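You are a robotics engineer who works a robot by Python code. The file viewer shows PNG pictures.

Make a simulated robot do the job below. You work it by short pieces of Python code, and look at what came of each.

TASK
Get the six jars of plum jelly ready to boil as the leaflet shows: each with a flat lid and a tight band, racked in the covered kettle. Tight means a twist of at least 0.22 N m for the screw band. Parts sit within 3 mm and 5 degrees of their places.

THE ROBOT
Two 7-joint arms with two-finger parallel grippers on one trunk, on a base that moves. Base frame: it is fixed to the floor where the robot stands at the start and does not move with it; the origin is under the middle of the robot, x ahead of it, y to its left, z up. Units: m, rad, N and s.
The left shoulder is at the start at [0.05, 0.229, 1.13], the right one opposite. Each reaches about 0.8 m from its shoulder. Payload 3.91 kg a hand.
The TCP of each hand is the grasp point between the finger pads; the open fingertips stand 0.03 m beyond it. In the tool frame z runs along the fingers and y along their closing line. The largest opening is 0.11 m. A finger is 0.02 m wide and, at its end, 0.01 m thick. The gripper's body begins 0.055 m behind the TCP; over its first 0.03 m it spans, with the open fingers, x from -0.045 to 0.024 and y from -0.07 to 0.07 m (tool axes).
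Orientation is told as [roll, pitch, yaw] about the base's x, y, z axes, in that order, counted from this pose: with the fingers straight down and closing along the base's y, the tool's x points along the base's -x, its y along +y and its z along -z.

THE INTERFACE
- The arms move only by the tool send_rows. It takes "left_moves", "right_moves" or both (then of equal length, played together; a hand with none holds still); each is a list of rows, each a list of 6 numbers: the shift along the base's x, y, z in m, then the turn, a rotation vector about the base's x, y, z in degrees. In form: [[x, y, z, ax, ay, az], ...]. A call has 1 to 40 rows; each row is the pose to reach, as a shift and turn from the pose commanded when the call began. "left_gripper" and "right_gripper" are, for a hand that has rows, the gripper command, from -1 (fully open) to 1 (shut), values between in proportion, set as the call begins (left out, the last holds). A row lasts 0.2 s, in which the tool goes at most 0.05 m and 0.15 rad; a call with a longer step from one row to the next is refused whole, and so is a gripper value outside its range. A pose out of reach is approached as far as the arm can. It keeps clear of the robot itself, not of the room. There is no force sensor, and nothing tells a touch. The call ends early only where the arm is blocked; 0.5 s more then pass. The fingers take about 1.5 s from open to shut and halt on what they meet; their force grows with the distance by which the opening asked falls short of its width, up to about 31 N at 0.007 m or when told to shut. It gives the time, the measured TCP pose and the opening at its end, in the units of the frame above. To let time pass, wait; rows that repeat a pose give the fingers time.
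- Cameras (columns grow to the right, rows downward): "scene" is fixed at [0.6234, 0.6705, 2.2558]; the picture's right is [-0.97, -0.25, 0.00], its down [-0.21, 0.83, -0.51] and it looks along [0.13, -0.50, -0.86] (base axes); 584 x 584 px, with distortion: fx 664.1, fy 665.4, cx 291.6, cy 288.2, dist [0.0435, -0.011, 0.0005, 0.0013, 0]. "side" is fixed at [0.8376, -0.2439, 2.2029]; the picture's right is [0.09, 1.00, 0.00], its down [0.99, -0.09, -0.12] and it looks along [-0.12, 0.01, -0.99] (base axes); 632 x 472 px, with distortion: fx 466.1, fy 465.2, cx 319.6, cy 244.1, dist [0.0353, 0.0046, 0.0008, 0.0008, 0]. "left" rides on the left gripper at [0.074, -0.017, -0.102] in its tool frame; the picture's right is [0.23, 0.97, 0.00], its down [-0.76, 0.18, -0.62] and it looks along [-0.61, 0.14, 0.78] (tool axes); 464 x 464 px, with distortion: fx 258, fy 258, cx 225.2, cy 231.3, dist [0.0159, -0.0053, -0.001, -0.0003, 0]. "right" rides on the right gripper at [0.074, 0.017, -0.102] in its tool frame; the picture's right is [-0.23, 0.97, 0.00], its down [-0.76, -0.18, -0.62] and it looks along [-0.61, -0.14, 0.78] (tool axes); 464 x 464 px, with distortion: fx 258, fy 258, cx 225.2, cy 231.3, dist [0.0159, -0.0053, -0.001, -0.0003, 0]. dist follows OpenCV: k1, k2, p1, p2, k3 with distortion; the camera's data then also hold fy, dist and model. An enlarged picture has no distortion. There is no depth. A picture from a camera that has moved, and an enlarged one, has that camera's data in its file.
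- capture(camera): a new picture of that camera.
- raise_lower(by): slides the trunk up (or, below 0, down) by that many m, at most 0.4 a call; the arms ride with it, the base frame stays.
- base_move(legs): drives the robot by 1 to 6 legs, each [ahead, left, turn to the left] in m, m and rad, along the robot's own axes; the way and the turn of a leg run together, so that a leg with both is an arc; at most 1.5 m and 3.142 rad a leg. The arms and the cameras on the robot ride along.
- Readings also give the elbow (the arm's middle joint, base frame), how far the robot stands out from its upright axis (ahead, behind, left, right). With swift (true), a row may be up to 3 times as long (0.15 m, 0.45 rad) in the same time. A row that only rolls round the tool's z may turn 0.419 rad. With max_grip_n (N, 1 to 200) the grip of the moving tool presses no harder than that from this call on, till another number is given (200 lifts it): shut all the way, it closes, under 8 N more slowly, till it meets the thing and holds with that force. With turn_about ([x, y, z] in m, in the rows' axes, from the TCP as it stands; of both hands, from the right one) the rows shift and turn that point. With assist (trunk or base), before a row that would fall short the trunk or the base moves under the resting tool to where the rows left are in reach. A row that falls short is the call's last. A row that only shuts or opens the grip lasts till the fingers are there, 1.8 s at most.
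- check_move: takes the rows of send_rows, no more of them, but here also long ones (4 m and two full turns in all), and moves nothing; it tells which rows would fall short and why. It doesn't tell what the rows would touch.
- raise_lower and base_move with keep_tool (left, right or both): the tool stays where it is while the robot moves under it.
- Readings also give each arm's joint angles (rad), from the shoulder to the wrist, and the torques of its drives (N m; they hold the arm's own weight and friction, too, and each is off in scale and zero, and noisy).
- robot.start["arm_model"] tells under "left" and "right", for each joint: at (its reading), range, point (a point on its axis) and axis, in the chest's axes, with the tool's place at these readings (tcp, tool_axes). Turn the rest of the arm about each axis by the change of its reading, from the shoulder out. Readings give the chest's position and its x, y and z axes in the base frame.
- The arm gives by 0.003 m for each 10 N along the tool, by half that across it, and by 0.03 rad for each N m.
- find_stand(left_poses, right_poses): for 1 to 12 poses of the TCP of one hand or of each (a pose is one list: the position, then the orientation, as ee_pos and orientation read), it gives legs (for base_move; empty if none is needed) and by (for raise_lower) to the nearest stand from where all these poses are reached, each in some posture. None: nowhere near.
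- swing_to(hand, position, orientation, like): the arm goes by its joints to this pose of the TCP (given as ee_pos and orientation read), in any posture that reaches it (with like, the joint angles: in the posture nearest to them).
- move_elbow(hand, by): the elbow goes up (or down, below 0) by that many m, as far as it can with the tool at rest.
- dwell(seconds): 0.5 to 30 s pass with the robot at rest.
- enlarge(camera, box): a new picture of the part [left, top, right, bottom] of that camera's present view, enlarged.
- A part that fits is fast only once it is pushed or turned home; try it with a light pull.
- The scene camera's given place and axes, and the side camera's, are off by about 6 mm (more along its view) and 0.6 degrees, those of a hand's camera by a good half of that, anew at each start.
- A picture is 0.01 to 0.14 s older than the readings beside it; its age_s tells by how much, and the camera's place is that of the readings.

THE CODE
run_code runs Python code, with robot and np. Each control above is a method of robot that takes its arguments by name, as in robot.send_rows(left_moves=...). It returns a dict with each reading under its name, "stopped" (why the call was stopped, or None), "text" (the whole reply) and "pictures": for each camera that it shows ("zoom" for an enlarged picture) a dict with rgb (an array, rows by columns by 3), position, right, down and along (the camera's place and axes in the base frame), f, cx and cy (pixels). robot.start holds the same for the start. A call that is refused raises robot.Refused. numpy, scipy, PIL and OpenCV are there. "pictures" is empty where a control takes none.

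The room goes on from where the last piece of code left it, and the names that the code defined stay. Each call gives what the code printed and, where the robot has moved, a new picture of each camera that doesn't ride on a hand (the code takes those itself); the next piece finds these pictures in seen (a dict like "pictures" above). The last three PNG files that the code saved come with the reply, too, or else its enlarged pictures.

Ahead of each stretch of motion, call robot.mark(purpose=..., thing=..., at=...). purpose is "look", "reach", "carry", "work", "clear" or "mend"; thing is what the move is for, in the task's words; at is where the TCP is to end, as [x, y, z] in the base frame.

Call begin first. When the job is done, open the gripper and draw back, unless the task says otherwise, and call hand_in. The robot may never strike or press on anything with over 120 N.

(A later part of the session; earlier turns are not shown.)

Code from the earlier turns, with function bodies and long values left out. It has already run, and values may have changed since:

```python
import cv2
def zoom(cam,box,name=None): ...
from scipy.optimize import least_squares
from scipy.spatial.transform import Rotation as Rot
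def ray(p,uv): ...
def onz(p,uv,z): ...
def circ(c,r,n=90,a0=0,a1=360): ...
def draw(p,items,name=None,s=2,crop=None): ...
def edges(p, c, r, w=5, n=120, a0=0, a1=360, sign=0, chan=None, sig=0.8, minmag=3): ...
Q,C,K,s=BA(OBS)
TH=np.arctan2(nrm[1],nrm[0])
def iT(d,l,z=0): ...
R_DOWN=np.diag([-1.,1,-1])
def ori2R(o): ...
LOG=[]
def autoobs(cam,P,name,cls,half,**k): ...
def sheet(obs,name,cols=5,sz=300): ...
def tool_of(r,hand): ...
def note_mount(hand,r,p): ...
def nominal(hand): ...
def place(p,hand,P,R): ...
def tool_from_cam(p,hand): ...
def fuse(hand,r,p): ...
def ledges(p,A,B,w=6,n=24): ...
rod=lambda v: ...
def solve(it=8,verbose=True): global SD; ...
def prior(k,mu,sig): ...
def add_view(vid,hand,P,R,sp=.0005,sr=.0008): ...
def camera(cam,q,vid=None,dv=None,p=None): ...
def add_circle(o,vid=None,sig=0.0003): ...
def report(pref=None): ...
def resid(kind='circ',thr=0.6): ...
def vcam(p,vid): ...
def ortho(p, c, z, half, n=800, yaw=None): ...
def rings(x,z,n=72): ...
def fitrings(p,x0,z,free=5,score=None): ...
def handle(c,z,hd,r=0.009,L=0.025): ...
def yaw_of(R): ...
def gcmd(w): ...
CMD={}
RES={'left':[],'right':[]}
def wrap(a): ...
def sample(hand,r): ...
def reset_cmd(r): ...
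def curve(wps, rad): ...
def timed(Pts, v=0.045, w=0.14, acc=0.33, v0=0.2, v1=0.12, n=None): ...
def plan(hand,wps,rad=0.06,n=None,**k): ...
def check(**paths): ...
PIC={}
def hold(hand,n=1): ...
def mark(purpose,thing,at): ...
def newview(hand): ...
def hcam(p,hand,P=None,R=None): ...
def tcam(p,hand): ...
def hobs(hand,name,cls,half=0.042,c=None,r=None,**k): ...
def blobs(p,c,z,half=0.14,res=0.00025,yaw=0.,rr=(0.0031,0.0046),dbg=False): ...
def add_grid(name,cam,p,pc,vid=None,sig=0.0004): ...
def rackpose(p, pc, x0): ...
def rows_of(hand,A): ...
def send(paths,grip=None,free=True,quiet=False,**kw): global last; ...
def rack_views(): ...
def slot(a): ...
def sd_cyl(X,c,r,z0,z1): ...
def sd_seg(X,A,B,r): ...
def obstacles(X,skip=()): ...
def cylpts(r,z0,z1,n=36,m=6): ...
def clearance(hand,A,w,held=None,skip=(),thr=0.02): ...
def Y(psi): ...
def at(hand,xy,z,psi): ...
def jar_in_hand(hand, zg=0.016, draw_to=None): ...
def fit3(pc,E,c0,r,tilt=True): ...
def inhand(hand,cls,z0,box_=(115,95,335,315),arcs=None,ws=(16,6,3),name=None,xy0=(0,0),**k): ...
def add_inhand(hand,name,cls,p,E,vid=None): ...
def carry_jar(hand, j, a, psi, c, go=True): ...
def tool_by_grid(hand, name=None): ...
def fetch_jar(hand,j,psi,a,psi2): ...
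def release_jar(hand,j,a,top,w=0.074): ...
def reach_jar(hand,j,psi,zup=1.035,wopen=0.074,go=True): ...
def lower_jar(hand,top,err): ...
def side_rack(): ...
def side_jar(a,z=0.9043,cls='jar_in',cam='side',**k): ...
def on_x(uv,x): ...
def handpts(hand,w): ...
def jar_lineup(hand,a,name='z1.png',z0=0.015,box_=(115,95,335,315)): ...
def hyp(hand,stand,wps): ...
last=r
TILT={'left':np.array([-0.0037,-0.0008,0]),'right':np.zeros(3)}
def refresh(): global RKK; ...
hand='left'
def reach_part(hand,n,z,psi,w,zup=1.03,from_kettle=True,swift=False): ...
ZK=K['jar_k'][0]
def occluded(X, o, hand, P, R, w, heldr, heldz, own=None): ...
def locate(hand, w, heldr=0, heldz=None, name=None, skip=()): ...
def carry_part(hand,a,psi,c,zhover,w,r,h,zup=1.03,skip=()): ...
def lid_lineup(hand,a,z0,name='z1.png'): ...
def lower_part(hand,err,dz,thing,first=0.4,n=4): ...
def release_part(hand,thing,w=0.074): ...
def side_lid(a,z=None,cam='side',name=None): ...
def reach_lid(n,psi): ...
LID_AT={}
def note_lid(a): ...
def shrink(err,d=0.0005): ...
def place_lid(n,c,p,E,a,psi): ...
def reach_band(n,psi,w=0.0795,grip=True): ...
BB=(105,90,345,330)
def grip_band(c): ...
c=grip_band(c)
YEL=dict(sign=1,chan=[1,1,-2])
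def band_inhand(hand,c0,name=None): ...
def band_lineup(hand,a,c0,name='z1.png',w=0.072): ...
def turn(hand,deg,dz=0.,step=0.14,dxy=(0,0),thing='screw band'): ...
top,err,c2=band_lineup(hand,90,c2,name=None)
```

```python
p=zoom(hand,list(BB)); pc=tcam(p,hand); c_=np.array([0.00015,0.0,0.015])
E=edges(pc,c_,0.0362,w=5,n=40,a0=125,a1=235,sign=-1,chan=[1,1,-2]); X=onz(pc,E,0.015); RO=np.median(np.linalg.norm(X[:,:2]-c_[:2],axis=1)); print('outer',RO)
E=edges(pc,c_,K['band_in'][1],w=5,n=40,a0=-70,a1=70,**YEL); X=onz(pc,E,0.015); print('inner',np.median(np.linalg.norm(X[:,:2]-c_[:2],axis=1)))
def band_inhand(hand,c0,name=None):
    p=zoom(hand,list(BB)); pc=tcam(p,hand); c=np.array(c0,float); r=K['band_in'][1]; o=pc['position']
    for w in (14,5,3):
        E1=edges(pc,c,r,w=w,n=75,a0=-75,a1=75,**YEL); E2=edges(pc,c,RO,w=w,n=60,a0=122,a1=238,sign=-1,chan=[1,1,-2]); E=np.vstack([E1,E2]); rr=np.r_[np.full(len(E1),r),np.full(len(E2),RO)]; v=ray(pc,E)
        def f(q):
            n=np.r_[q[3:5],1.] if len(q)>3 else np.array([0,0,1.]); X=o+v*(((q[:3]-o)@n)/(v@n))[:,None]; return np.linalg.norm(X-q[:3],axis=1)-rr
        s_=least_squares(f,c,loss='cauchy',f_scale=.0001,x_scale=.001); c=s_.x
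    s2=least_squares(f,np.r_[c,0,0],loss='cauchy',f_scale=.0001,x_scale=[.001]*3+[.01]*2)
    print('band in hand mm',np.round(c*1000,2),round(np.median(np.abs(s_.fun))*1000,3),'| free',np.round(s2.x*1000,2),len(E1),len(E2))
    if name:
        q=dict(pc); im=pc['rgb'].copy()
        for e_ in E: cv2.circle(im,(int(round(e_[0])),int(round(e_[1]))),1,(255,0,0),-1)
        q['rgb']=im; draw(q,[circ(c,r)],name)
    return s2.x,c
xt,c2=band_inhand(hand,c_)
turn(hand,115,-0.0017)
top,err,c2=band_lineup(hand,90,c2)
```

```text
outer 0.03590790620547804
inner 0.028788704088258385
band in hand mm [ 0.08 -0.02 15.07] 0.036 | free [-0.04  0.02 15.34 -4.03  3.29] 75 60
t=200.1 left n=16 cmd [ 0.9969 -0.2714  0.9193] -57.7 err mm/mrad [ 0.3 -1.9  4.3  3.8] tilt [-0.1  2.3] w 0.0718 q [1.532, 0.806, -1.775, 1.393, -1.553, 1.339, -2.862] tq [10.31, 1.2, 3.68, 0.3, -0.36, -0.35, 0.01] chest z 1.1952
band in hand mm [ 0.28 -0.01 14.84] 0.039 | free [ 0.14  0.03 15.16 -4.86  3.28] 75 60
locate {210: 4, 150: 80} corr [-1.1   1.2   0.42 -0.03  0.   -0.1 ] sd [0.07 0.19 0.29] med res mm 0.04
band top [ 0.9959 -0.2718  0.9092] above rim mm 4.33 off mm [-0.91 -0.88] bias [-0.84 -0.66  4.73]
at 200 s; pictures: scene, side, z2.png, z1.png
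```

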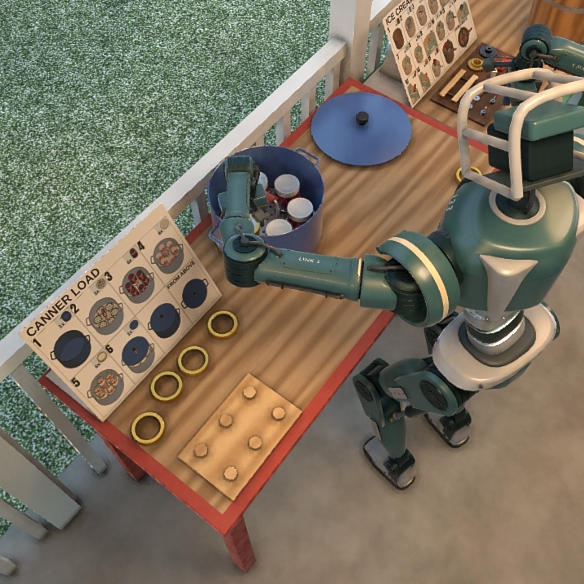

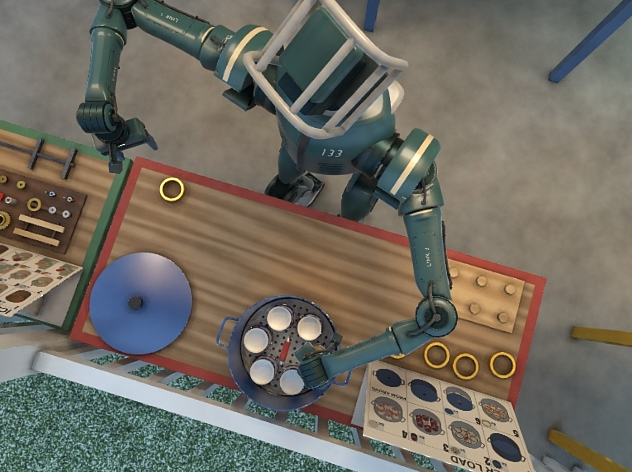

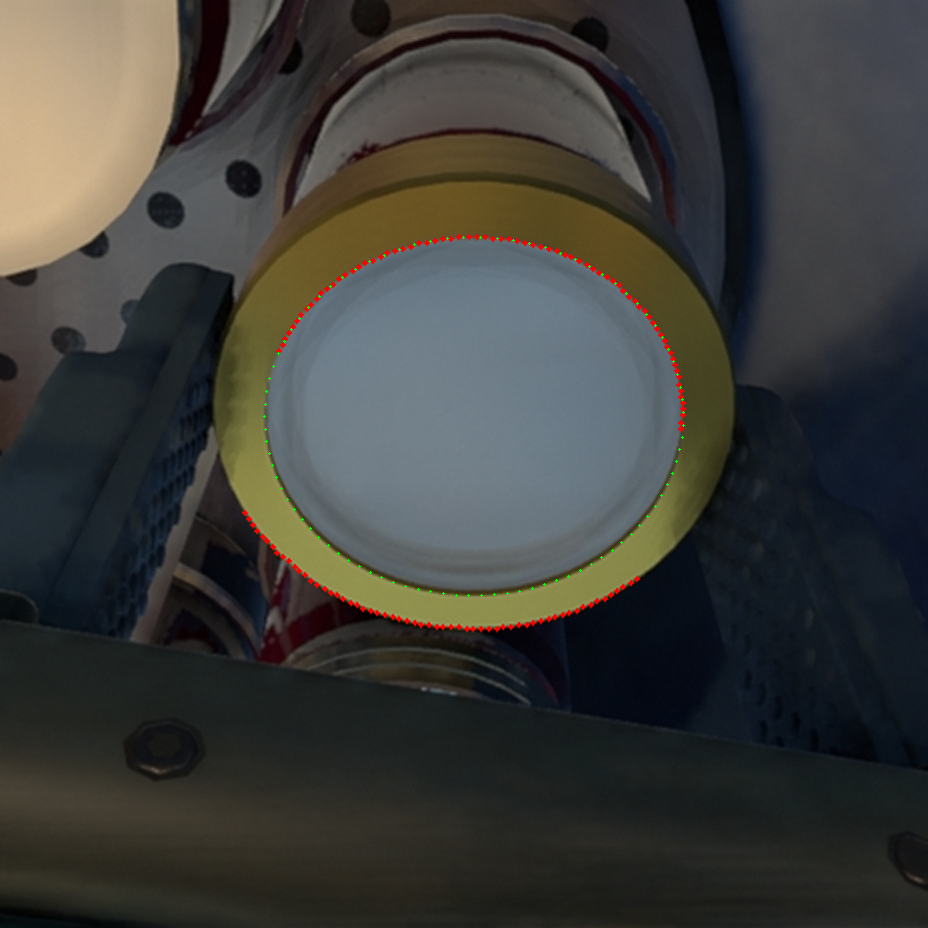

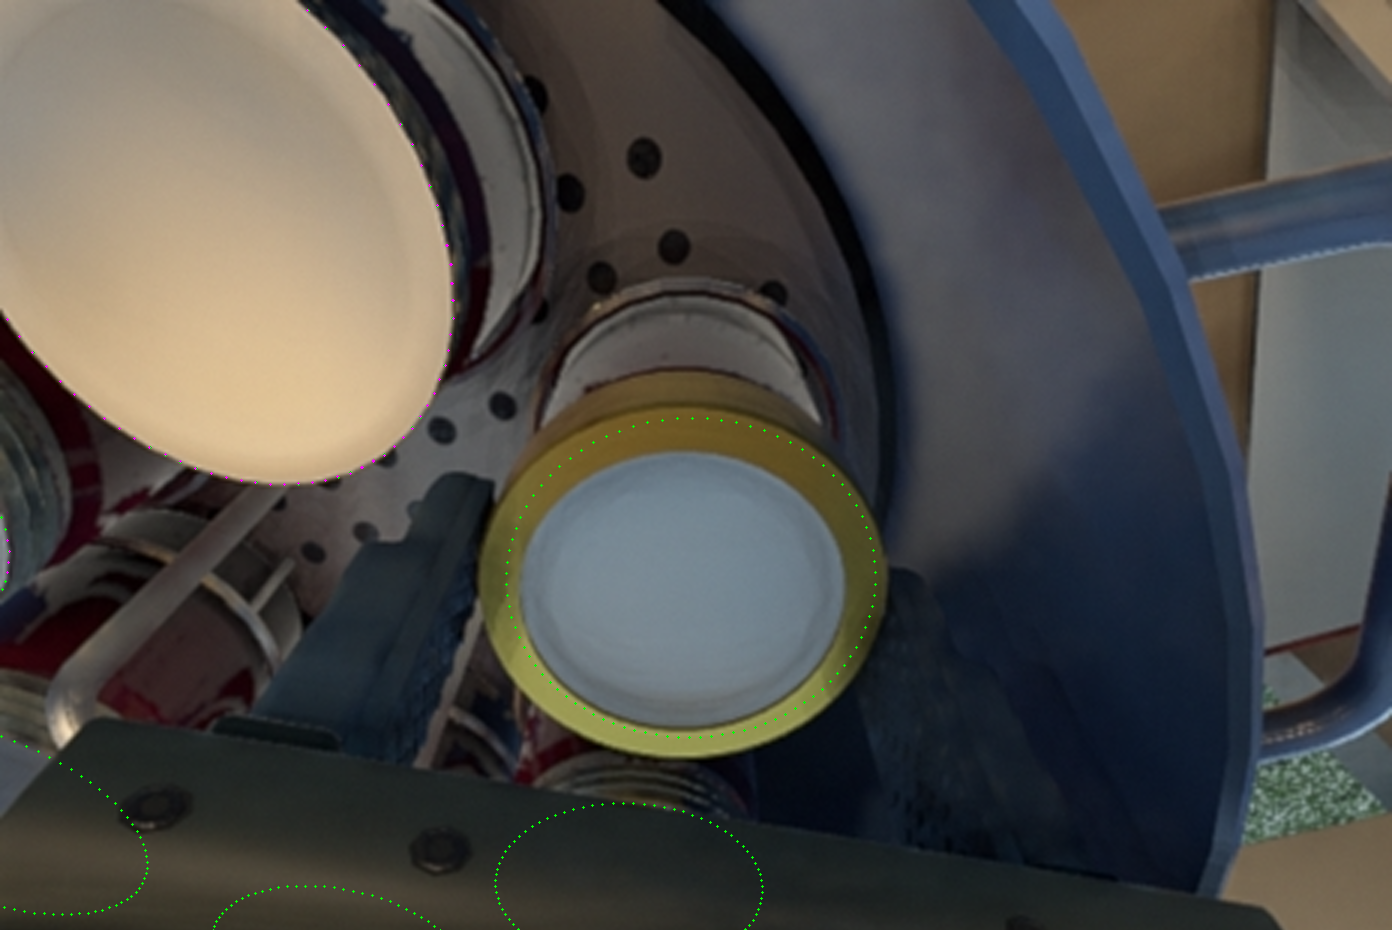

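```python
def regrip(hand,unload,ztop,back=180,w=0.0765,dxy=(0,0),zb=0.0):
    s0=CMD[hand]+[0,0,unload,0]; mark('work','screw band',s0)
    r=send({hand:np.array([s0])},grip={hand:gcmd(w)},free=False,quiet=True); print('width',r[hand+'_width']); assert r[hand+'_width']>0.0745
    e=s0+[dxy[0],dxy[1],0,np.radians(back)]; e[2]=ztop+0.0152-zb; up=np.r_[e[:2],s0[2]+0.032,s0[3]]
    n=int(np.ceil(np.radians(back)/0.36))+1; f=np.r_[0.5,np.ones(n-2),0.5]; f=np.cumsum(f)/f.sum()
    A=np.array([s0+[0,0,0.012,0],up]+[up+[0,0,0,np.radians(back)*t] for t in f]+[e+[0,0,h,0] for h in (0.02,0.008,0.002,0)])
    ck=check(**{hand:A}); assert 'every row' in ck,ck
    mark('work','screw band',e); send({hand:A},free=False)
    xt,c=band_inhand(hand,np.array([0,0,0.015])); assert np.abs(c[:2]).max()<0.003 and abs(c[2]-0.015)<0.003
    r=send({hand:hold(hand,2)},grip={hand:1},free=False); assert 0.068<r[hand+'_width']<0.0745
    return c
c2=regrip(hand,0.0045,top[2],dxy=(0.0002,0.0003))
top,err,c2=band_lineup(hand,90,c2)
```

```text
width 0.0758
t=204.5 left n=16 cmd [ 0.9971 -0.2711  0.9244] 122.3 err mm/mrad [-0.5 -0.2 -1.  -0.2] tilt [0.2 4.6] w 0.0758 q [1.567, 0.81, -1.829, 1.401, -1.524, 1.314, 0.274] tq [14.92, 0.46, 5.7, -0.39, -0.05, -0.08, 0.06] chest z 1.1963
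band in hand mm [ 1.19  1.15 15.22] 0.039 | free [ 1.27  1.12 15.04  3.2  -0.82] 75 60
t=205.5 left n=2 cmd [ 0.9971 -0.2711  0.9244] 122.3 err mm/mrad [ 0.4  0.9 -1.5 -0.3] tilt [0.2 4.5] w 0.0721 q [1.566, 0.81, -1.829, 1.398, -1.524, 1.314, 0.272] tq [14.96, 1.21, 6.08, -0.12, -0.07, -0.02, 0.14] chest z 1.1963
band in hand mm [ 1.1   0.04 15.24] 0.038 | free [ 1.18  0.   15.07  3.21  1.55] 75 60
locate {30: 55, 150: 5} corr [-0.25 -0.57  1.28 -0.01  0.05 -0.13] sd [0.16 0.11 0.45] med res mm 0.039
band top [ 0.9977 -0.2717  0.9089] above rim mm 4.03 off mm [ 0.92 -0.77] bias [ 0.11  0.34 -0.26]
at 206 s; pictures: scene, side, z2.png, z1.png
```

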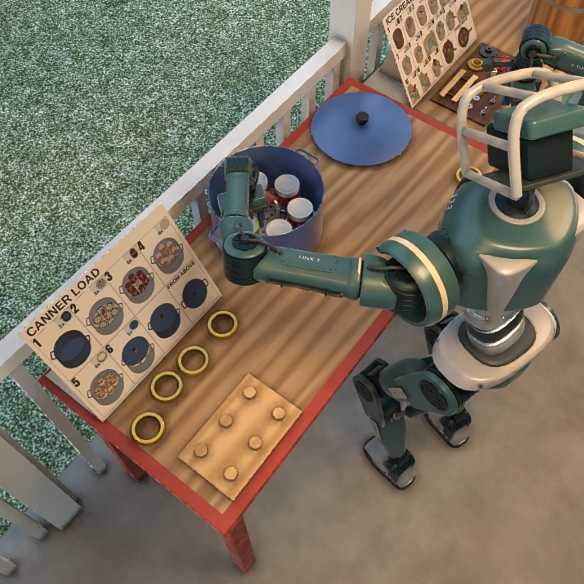

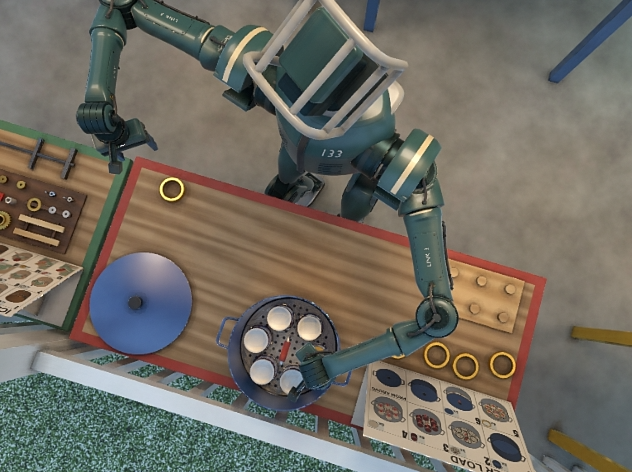

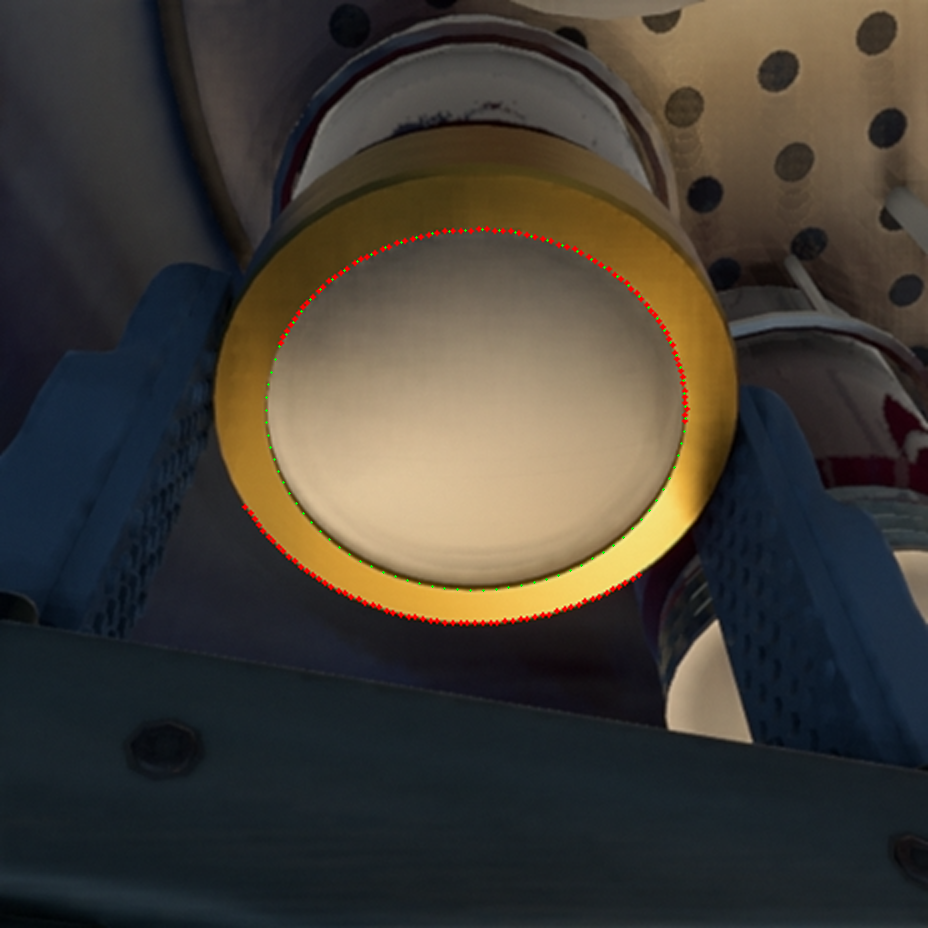

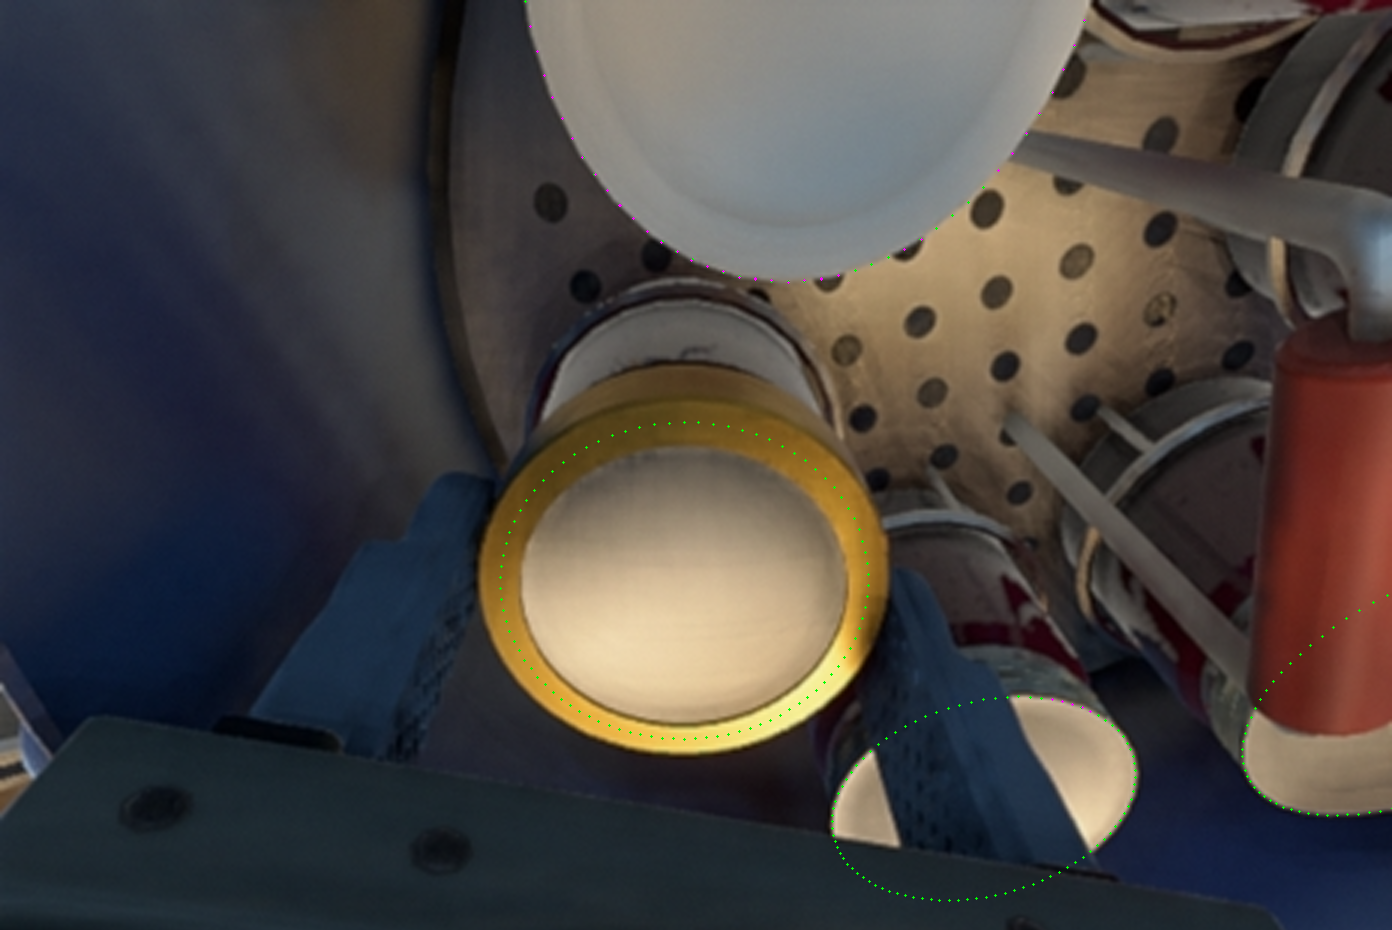

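```python
def turn(hand,deg,dz=0.,step=0.14,dxy=(0,0),c=(0,0),press=0.,thing='screw band',quiet=False):
    s0=CMD[hand].copy(); c3_=np.r_[c[:2],0]; ctr=s0[:3]+ori2R([0,0,s0[3]])@c3_; f=np.linspace(0,1,200); Pts=[]
    for t in f:
        y=s0[3]-np.radians(deg)*t; k=min(1,deg*t/20) if deg>=20 else t
        Pts.append(np.r_[ctr-ori2R([0,0,y])@c3_+[dxy[0]*t,dxy[1]*t,dz*t-press*k],y])
    A=timed(np.array(Pts),w=step,acc=0.4,v0=0.3,v1=0.3); ck=check(**{hand:A})
    if 'every row' not in ck: print(ck); raise RuntimeError('reach')
    mark('work',thing,A[-1]); return send({hand:A},free=False,quiet=quiet)
turn(hand,60,-0.0008,c=c2,press=0.008,dxy=(-0.0008,0.0004))
top,err,c2=band_lineup(hand,90,c2,name=None)
```

```text
t=208.0 left n=10 cmd [ 0.9975 -0.2707  0.9156] 62.3 err mm/mrad [ 1.1 -1.2  6.9  8.1] tilt [-4.8 -0.4] w 0.0721 q [1.58, 0.801, -1.852, 1.389, -1.511, 1.299, -0.77] tq [8.08, -1.07, 2.38, 0.86, 0.19, -0.14, -0.07] chest z 1.196
band in hand mm [ 1.25 -0.04 14.77] 0.038 | free [ 1.15 -0.01 15.   -3.59  2.89] 75 60
locate {30: 81, 150: 90} corr [-0.56 -0.08  0.85  0.18  0.01 -0.2 ] sd [0.06 0.07 0.1 ] med res mm 0.047
band top [ 0.9975 -0.2731  0.9086] above rim mm 3.71 off mm [ 0.67 -2.2 ] bias [ 0.56 -1.25  7.75]
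at 208 s; pictures: scene, side, 629_zoom.png, 630_zoom.png, 631_zoom.png
```

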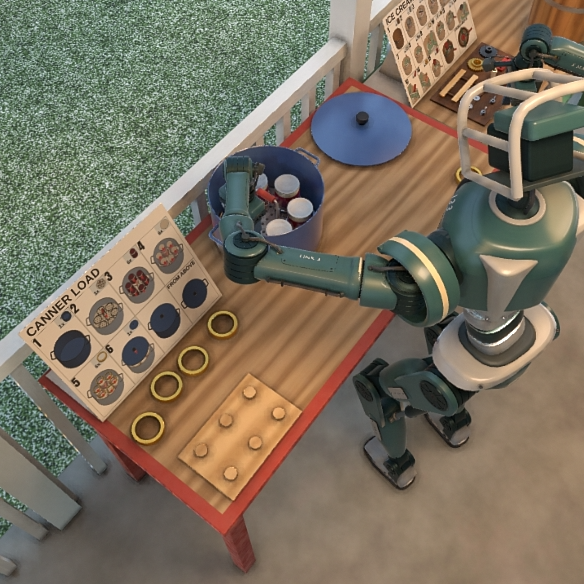

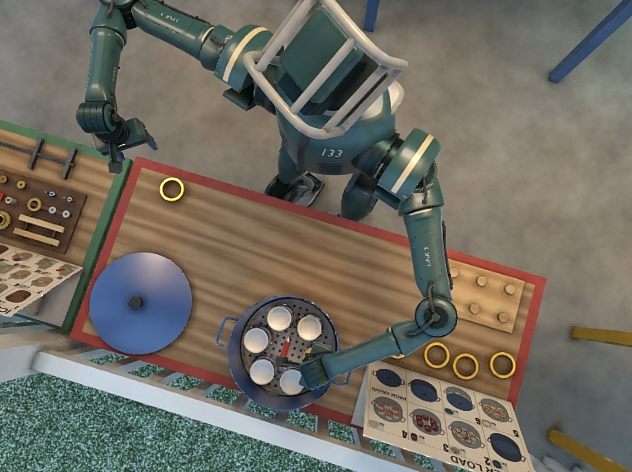

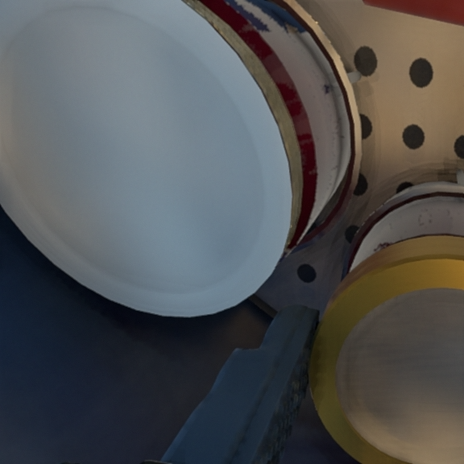

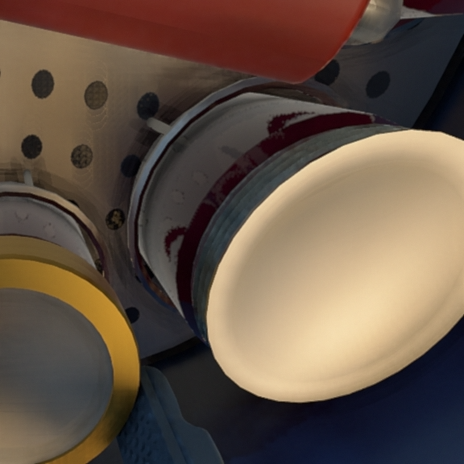

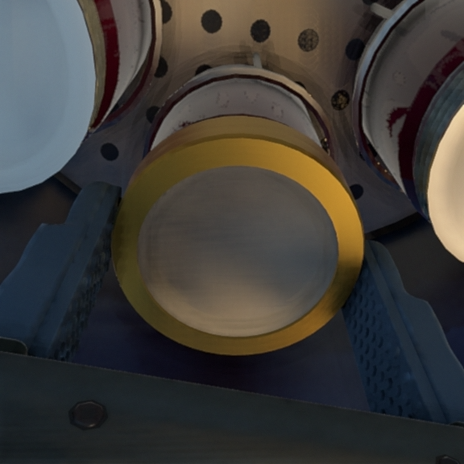

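```python
turn(hand,35,0,c=c2,press=0.010,dxy=(-0.001,0.0017),step=0.1)
top,err,c2=band_lineup(hand,90,c2)
side_rack();
```

```text
t=209.8 left n=8 cmd [ 0.997  -0.2695  0.9056] 27.3 err mm/mrad [-0.2 -2.4 11.9  6.9] tilt [-12.3  -5.6] w 0.0721 q [1.555, 0.81, -1.831, 1.4, -1.536, 1.288, -1.374] tq [4.61, 1.89, 0.81, 0.2, -0.34, 0.16, -0.09] chest z 1.1946
band in hand mm [1.1  0.01 9.71] 0.08 | free [ 1.18 -0.06  9.51  3.82 11.85] 75 60
locate {30: 29, 150: 72} corr [-0.32 -0.05  0.49 -0.13 -0.25  1.6 ] sd [0.07 0.11 0.13] med res mm 0.037
band top [ 0.9955 -0.2726  0.9083] above rim mm 3.45 off mm [-1.28 -1.67] bias [-0.54 -2.49 12.43]
rack moved mm/mrad [ 0.01 -0.06 -1.12] 21
at 210 s; pictures: scene, side, z2.png, z1.png
```

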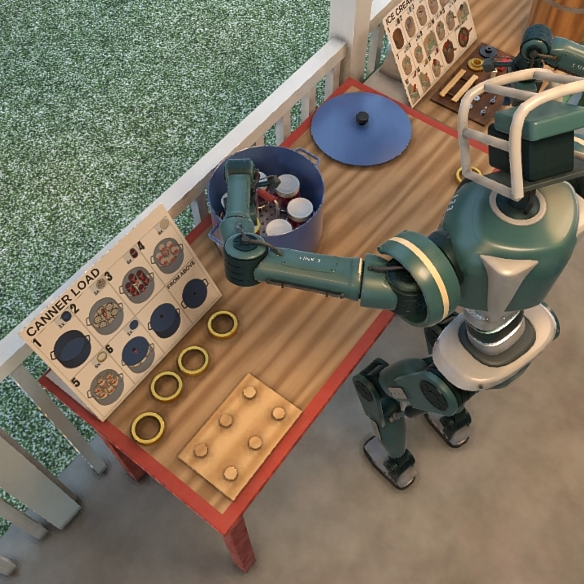

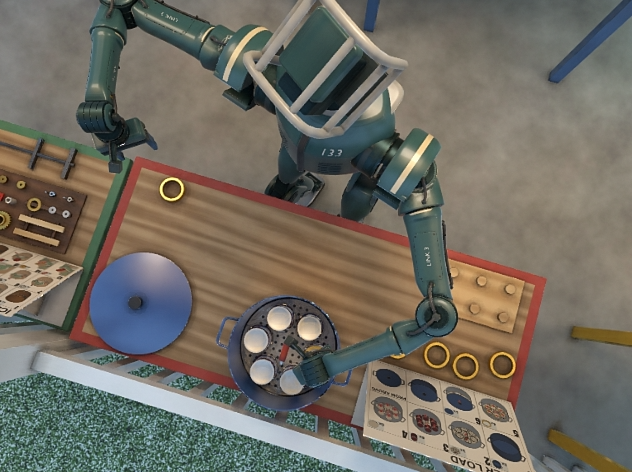

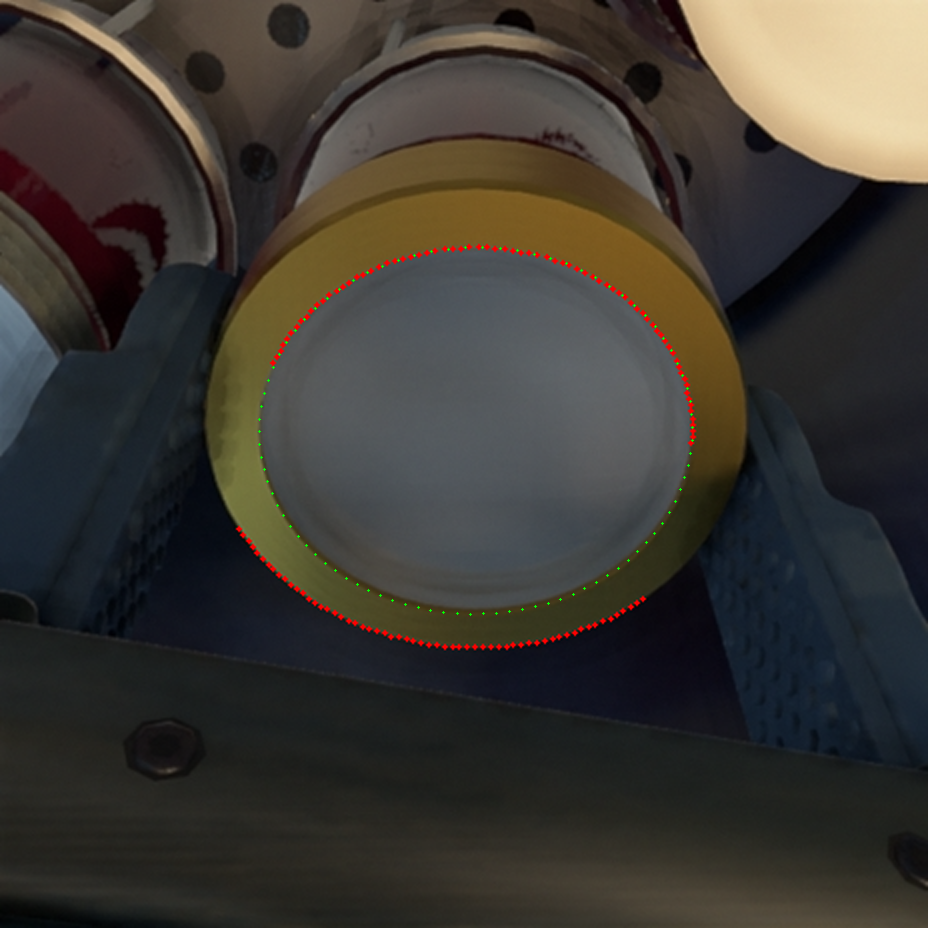

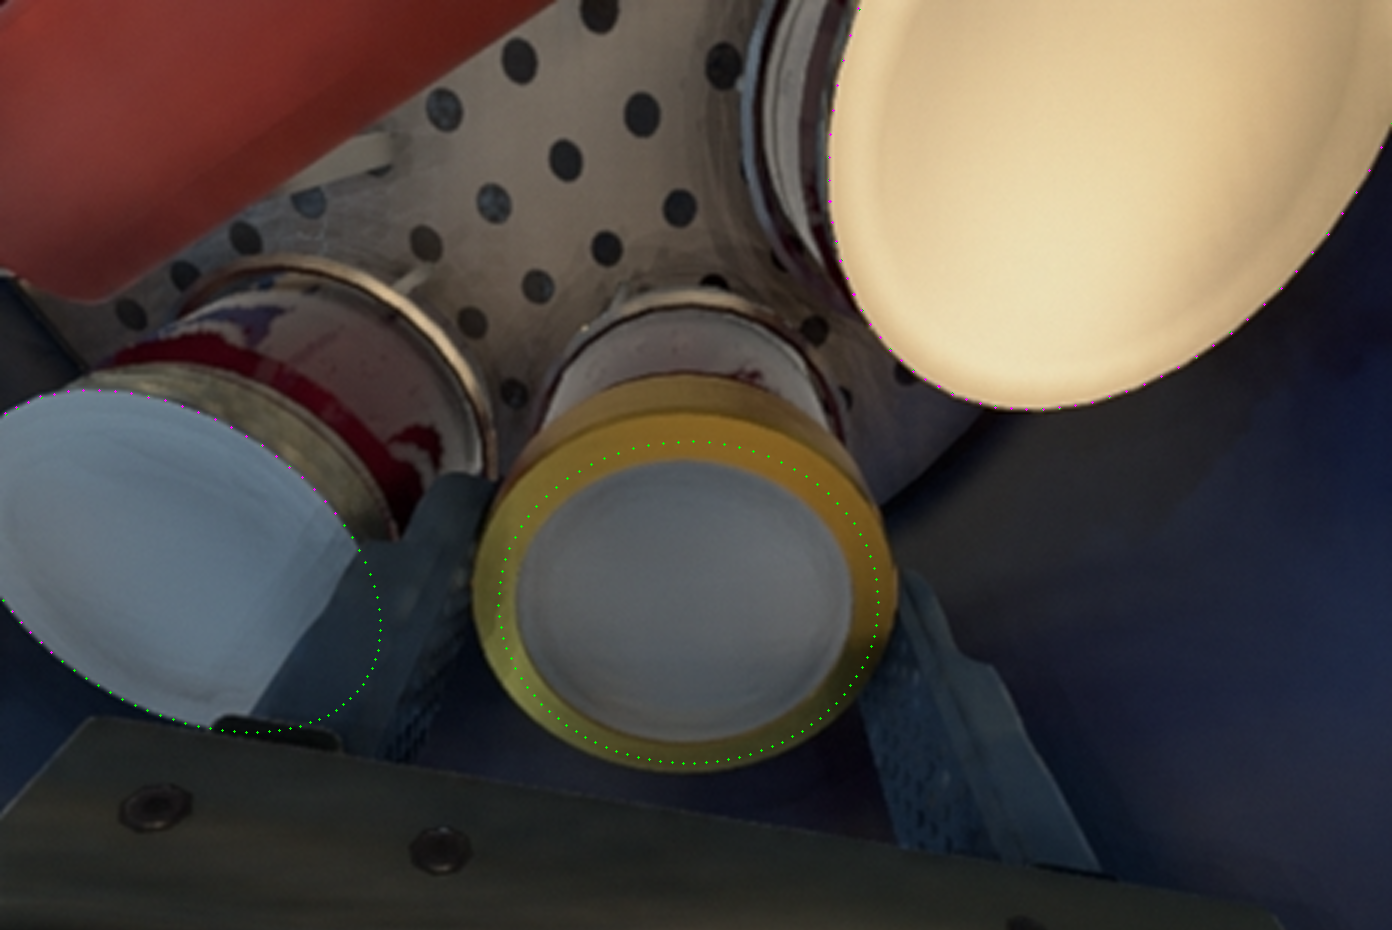

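```python
fr=[l[7][6] for l in LOG if l[1]=='left' and l[0]<190]; print('zero',np.mean(fr),np.std(fr),len(fr))
fr=[l[7][6] for l in LOG if l[1]=='right']; print('zero right',np.mean(fr),np.std(fr),len(fr))
mark('work','screw band',CMD[hand])
for i in range(4):
    r=robot.dwell(seconds=0.5); print(r['t'],r['left_joint torques'],r['left_orientation'],r['left_joint angles'][6],r['left_ee_pos'])
print([(l[0],round(wrap(l[4][2]-l[2][3])*1000,1),l[7][6]) for l in LOG if l[1]=='left'])
```

```text
zero 0.11794871794871796 0.048367158129621717 39
zero right 0.0038095238095238104 0.039276333656383056 42
210.3 [4.41, 0.79, -0.17, 0.65, -0.09, 0.09, -0.03] [-0.013, -0.001, 0.481] -1.375 [0.9975, -0.2717, 0.9177]
210.8 [4.57, 1.18, 0.32, 0.48, -0.15, 0.04, -0.09] [-0.014, -0.001, 0.48] -1.377 [0.9975, -0.2717, 0.9176]
211.3 [4.44, 1.07, 0.19, 0.65, -0.05, 0.06, -0.01] [-0.014, -0.001, 0.48] -1.377 [0.9975, -0.2717, 0.9176]
211.8 [4.55, 1.29, 0.26, 0.42, -0.11, 0.05, -0.03] [-0.014, -0.001, 0.48] -1.377 [0.9975, -0.2717, 0.9176]
[(6.4, np.float64(-3.0), 0.11), (108.7, np.float64(2.2), 0.16), (110.0, np.float64(2.0), 0.14), (114.4, np.float64(2.3), 0.15), (115.5, np.float64(1.9), 0.24), (116.1, np.float64(3.7), 0.12), (116.6, np.float64(3.7), 0.06), (121.4, np.float64(-2.6), 0.05), (122.5, np.float64(-2.5), 0.13), (127.1, np.float64(-1.9), 0.11), (128.2, np.float64(-3.7), 0.2), (128.9, np.float64(-2.3), 0.08), (129.6, np.float64(-2.4), 0.1), (130.2, np.float64(-2.5), 0.13), (134.8, np.float64(-3.6), 0.14), (136.0, np.float64(-2.7), 0.12), (140.0, np.float64(-3.4), 0.11), (141.2, np.float64(-3.7), 0.09), (141.8, np.float64(-3.8), 0.09), (146.2, np.float64(-3.0), 0.01), (147.5, np.float64(-2.8), 0.1), (151.7, np.float64(-3.4), 0.08), (152.7, np.float64(-3.4), 0.17), (153.3, np.float64(-3.4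), 0.06), (157.9, np.float64(0.2), 0.16), (159.1, np.float64(0.2), 0.11), (163.8, np.float64(-1.0), 0.17), (164.9, np.float64(-1.3), 0.11), (165.5, np.float64(-0.8), 0.15), (170.5, np.float64(-0.1), 0.08), (171.7, np.float64(-0.2), 0.11), (176.9, np.float64(-4.1), 0.02), (178.1, np.float64(-3.6), 0.08), (178.8, np.float64(-3.0), 0.11), (182.8, np.float64(-5.0), 0.17), (183.8, np.float64(-4.9), 0.12), (187.3, np.float64(-0.3), 0.16), (188.8, np.float64(-0.5), 0.08), (189.9, np.float64(0.5), 0.22), (192.8, np.float64(4.3), 0.02), (196.6, np.float64(6.3), 0.07), (200.1, np.float64(3.8), 0.01), (201.1, np.float64(-5.3), 0.11), (204.5, np.float64(-0.2), 0.06), (205.5, np.float64(-0.3), 0.14), (208.0, np.float64(8.1), -0.07), (209.8, np.float64(6.9), -0.09)]
at 212 s; pictures: scene, side
```

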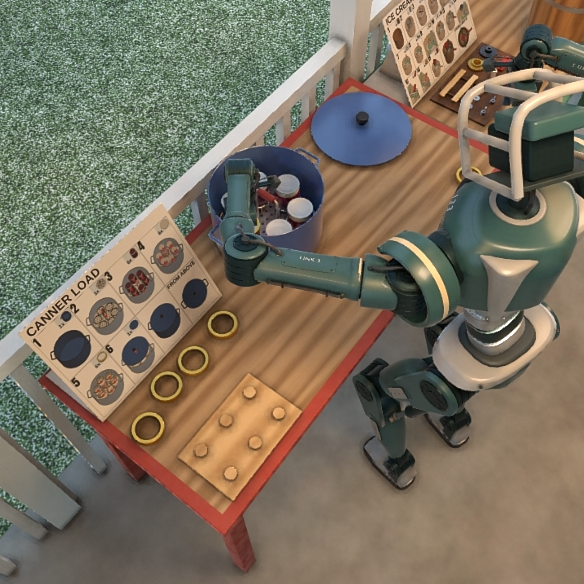

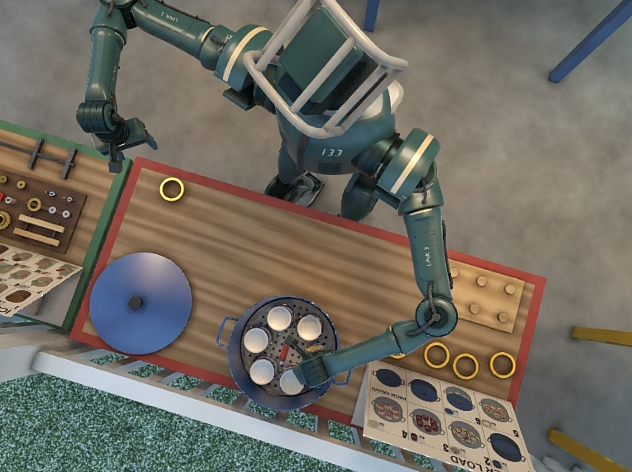

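```python
turn(hand,45,0.001,c=c2,dxy=(0.0003,0.0015),step=0.1)
top,err,c2=band_lineup(hand,90,c2)
```

```text
t=214.1 left n=10 cmd [ 0.9974 -0.2688  0.9066] -17.7 err mm/mrad [-0.7 -2.1 10.3  7.3] tilt [-10.   -8.2] w 0.0721 q [1.538, 0.813, -1.806, 1.4, -1.552, 1.3, -2.159] tq [5.14, 0.73, 0.6, 0.08, -0.16, 0.07, 0.04] chest z 1.1946
band in hand mm [0.9  0.09 9.26] 0.058 | free [ 1.12 -0.04  8.79  8.68  5.55] 75 60
locate {150: 70} corr [-0.25  0.04  0.47 -0.01  0.03 -0.01] sd [0.17 0.15 0.59] med res mm 0.04
band top [ 0.9957 -0.2707  0.9081] above rim mm 3.25 off mm [-1.13  0.26] bias [-0.91 -2.1  10.79]
at 214 s; pictures: scene, side, z2.png, z1.png
```

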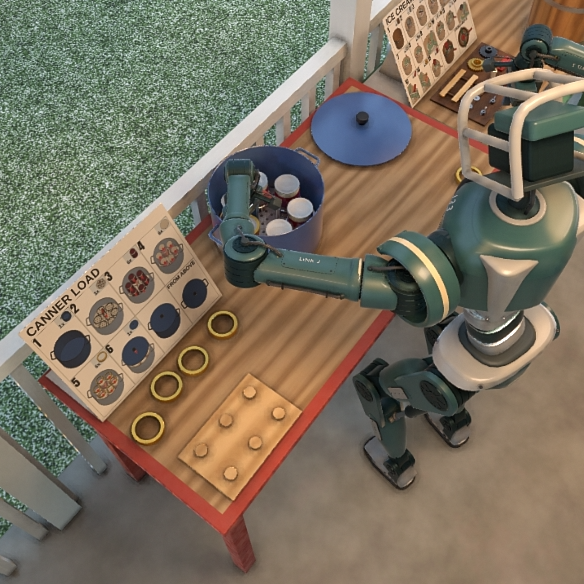

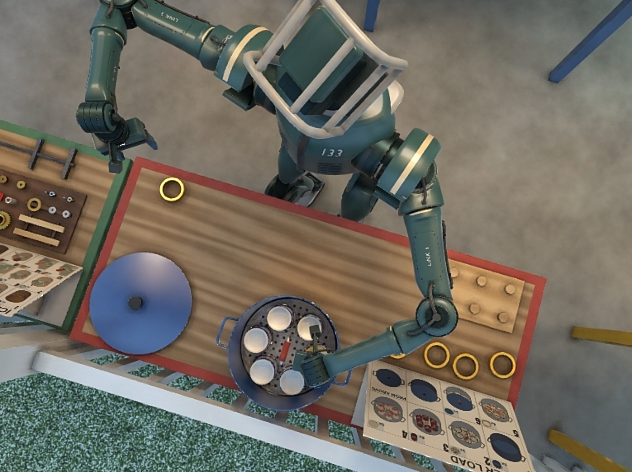

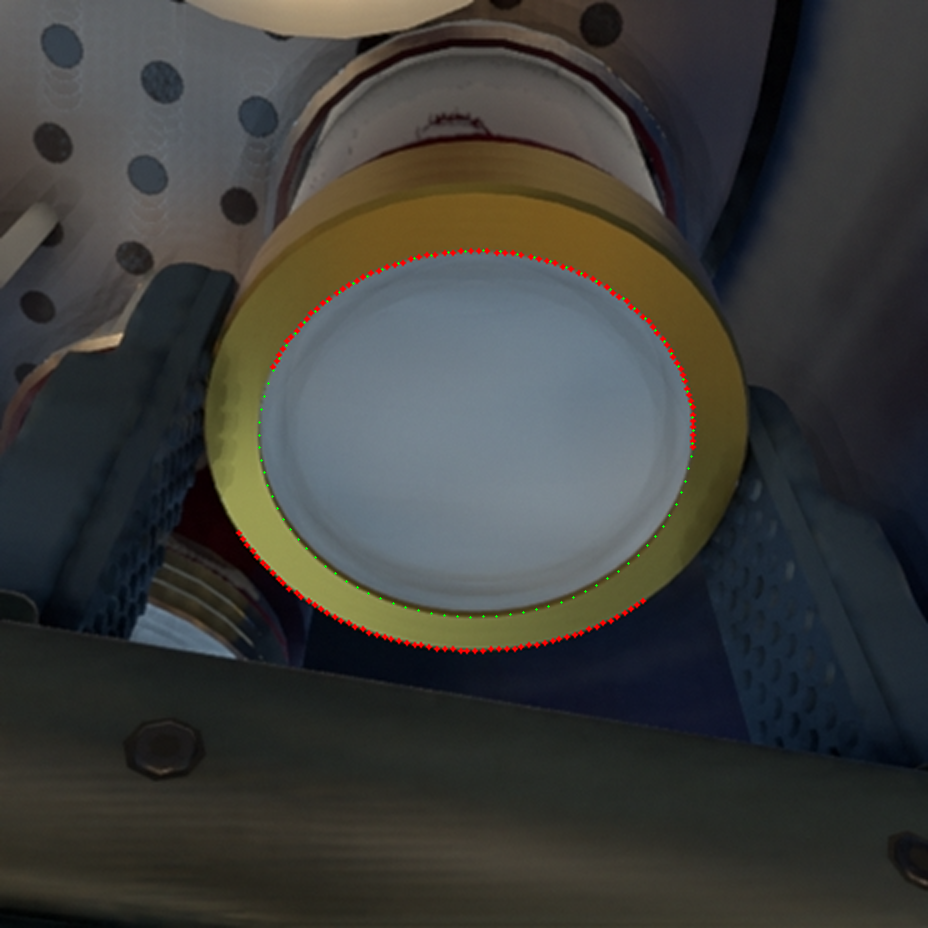

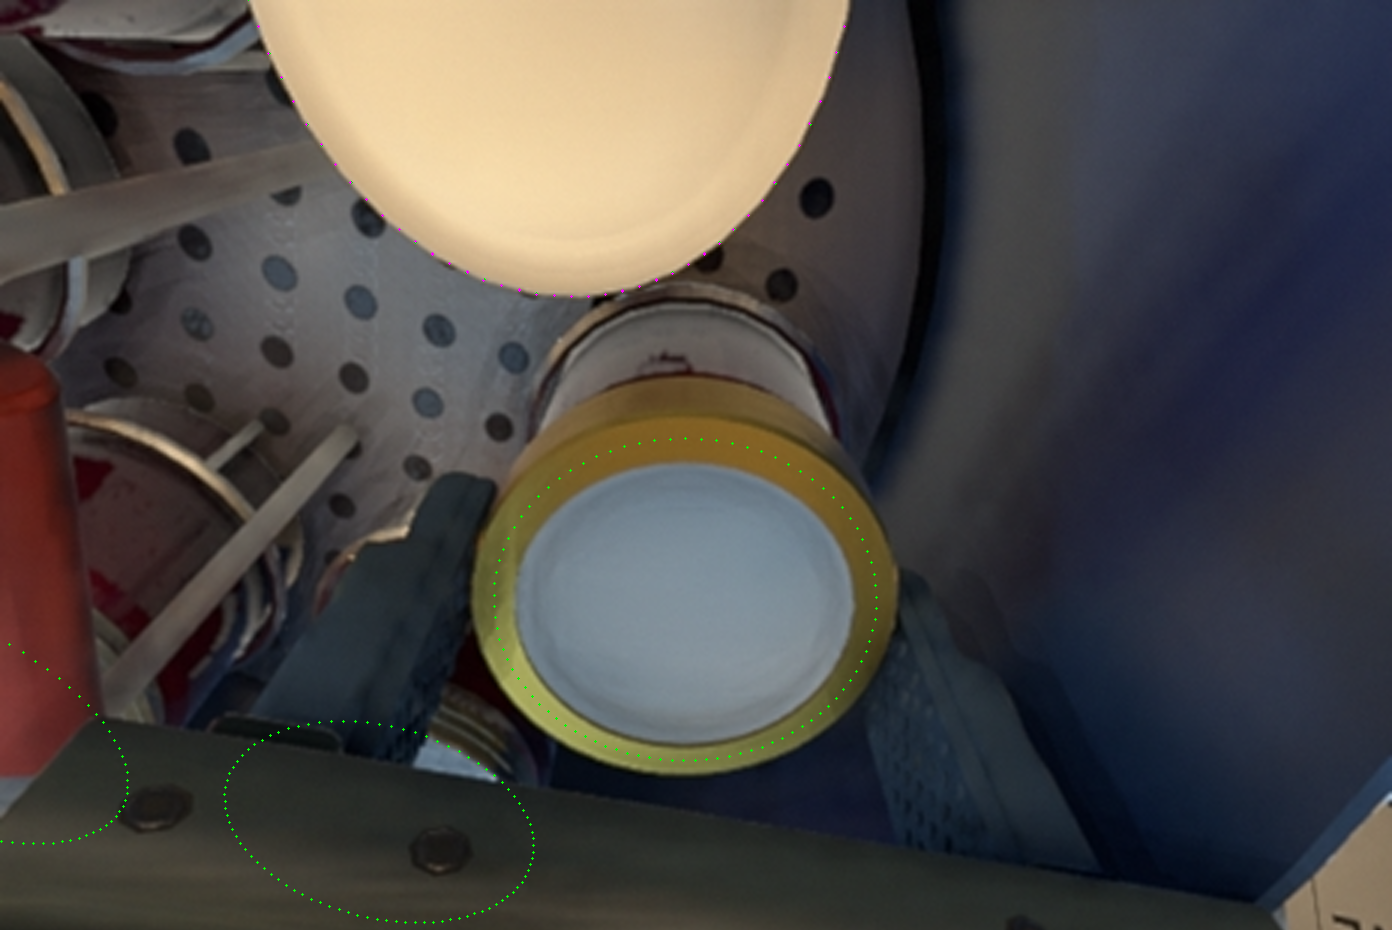

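```python
PITCH={'left':0.,'right':0.}
def RR(yaw,pitch=0.): return Rot.from_euler('yz',[pitch,yaw]).as_matrix()@R_DOWN
def full(hand,A):
    A=np.atleast_2d(A); return A if A.shape[1]==5 else np.c_[A,np.full(len(A),PITCH[hand])]
def rows_of(hand,A):
    A=full(hand,A); out=[]; R0_=Rot.from_rotvec(TILT[hand])*Rot.from_euler('yz',[PITCH[hand],CMD[hand][3]])
    for i,a in enumerate(A):
        f=min(1,(i+1)/min(len(A),3)); dy=a[3]-CMD[hand][3]
        if not TILT[hand].any() and abs(a[4]-PITCH[hand])<1e-9: rv=np.array([0,0,dy])
        else:
            rv=(Rot.from_rotvec(TILT[hand]*(1-f))*Rot.from_euler('yz',[a[4],a[3]])*R0_.inv()).as_rotvec()
            if abs(dy)>np.pi-.05 and abs(a[4]-PITCH[hand])<1e-9:
                an=np.linalg.norm(rv); ax=rv/an; rv=ax*(an+2*np.pi*np.round((dy*ax[2]-an)/2/np.pi))
        out.append([*map(float,a[:3]-CMD[hand][:3]),*map(float,np.degrees(rv))])
    return out
def send(paths,grip=None,free=True,quiet=False,**kw):
    global last
    paths={h:full(h,A) for h,A in paths.items()}
    n=max(len(A) for A in paths.values()); paths={h:np.vstack([A]+[A[-1:]]*(n-len(A))) for h,A in paths.items()}
    for i in range(0,n,40):
        k=dict(kw)
        for h,A in paths.items():
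            k[h+'_moves']=rows_of(h,A[i:i+40])
            if grip and h in grip and i==0: k[h+'_gripper']=grip[h]
        r=robot.send_rows(**k); last=r
        if r['stopped']: print('STOPPED',r['text']); raise RuntimeError('stopped')
        for h,A in paths.items(): CMD[h]=A[i:i+40][-1][:4].copy(); PITCH[h]=float(A[i:i+40][-1][4]); TILT[h]=np.zeros(3)
    for h in paths:
        P,R,p=sample(h,r); PIC[h]=(P,R,p); er=Rot.from_matrix(R@RR(CMD[h][3],PITCH[h]).T).as_rotvec(); e=np.r_[P-CMD[h][:3],er[2]]
        if free: RES[h].append(e)
        LOG.append((r['t'],h,CMD[h].copy(),P,np.r_[er[:2],CMD[h][3]+er[2]],r[h+'_width'],r[h+'_joint angles'],r[h+'_joint torques'],free))
        if not quiet: print(f"t={r['t']} {h} n={n} cmd",CMD[h][:3],round(np.degrees(CMD[h][3]-TH),1),'err mm/mrad',np.round(e*1000,1),'tilt',np.round(er[:2]*1000,1),'w',r[h+'_width'],'q',r[h+'_joint angles'],'tq',r[h+'_joint torques'],'chest z',r['chest position'][2])
    return r
def stretch(A,start,n,delay=0):
    # the same rows, slowed to n rows, after a delay
    B=np.vstack([start[:A.shape[1]],A]); t=np.linspace(0,len(A),n+1)[1:]
    return np.vstack([np.tile(B[0],(delay,1)),np.stack([np.interp(t,np.arange(len(B)),B[:,k]) for k in range(B.shape[1])],1)])
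def two_hands(AL,AR,wl,wr,held=None):
    AL=full('left',AL);AR=full('right',AR); n=max(len(AL),len(AR)); AL=np.vstack([AL]+[AL[-1:]]*(n-len(AL))); AR=np.vstack([AR]+[AR[-1:]]*(n-len(AR)))
    from scipy.spatial import cKDTree
    wr_=cylpts(0.047,-0.24,-0.11,n=16,m=6); pl=np.vstack([handpts('left',wl),wr_]); pr=np.vstack([handpts('right',wr),wr_]); out=[]
    for a,b in zip(AL,AR):
        XL=a[:3]+pl@RR(a[3],a[4]).T; XR=b[:3]+pr@RR(b[3],b[4]).T
        o=[cKDTree(XL).query(XR)[0].min(),min(v.min() for v in obstacles(XR if held is None or held[0]=='left' else XL).values())]
        if held is not None:
            h,pts=held; q=a if h=='left' else b; o.append(cKDTree(XR if h=='left' else XL).query(q[:3]+pts@RR(q[3],q[4]).T)[0].min())
        out.append(o)
    return np.round(np.array(out).min(0),4)
PHI=35; dirv=np.array([np.cos(Y(PHI)),np.sin(Y(PHI)),0]); ST=iT(0.36,0.60,1.036); YH=Y(PHI)-np.pi
WAIT=np.r_[iT(0.21,0.42,1.045),YH]
print(CMD['right'],YH)
def with_pitch(A,p0,p1):
    t=np.linspace(0,1,len(A)+1)[1:]; s_=0.5*t+0.5*(3*t*t-2*t**3); return np.c_[A,p0+(p1-p0)*s_]
AR=with_pitch(plan('right',[WAIT],n=15),0,np.pi/2)
AG=np.vstack([AR,np.c_[timed(curve([WAIT,np.r_[ST-0.10*dirv,YH],np.r_[ST,YH]],0.04)),]  [:, :4]@np.eye(4,5)+[0,0,0,0,np.pi/2]])
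sl=CMD['left'].copy(); up=sl.copy(); up[2]=1.075; stl=np.r_[ST[:2],1.09+c2[2],sl[3]+np.radians(200)]
AL=timed(curve([sl,up+[0,0,0,1.6],stl],0.02),w=0.145); print(len(AL),len(AG))
ALd=np.vstack([np.tile(sl,(5,1)),AL]); AGd=np.vstack([AR,np.tile(AR[-1],(len(ALd)-len(AG)+2,1)),AG[15:]])
print(check(left=ALd,right=AGd)); print(two_hands(ALd,AGd,0.072,0.1,('left',cylpts(0.034,c2[2],c2[2]+0.102,m=12))))
```

```text
[ 0.4173 -0.6663  1.0699 -2.9137] -2.927376541198305
27 24
every row is in reach
[0.0234 0.023  0.016 ]
at 214 s; pictures: scene, side
```

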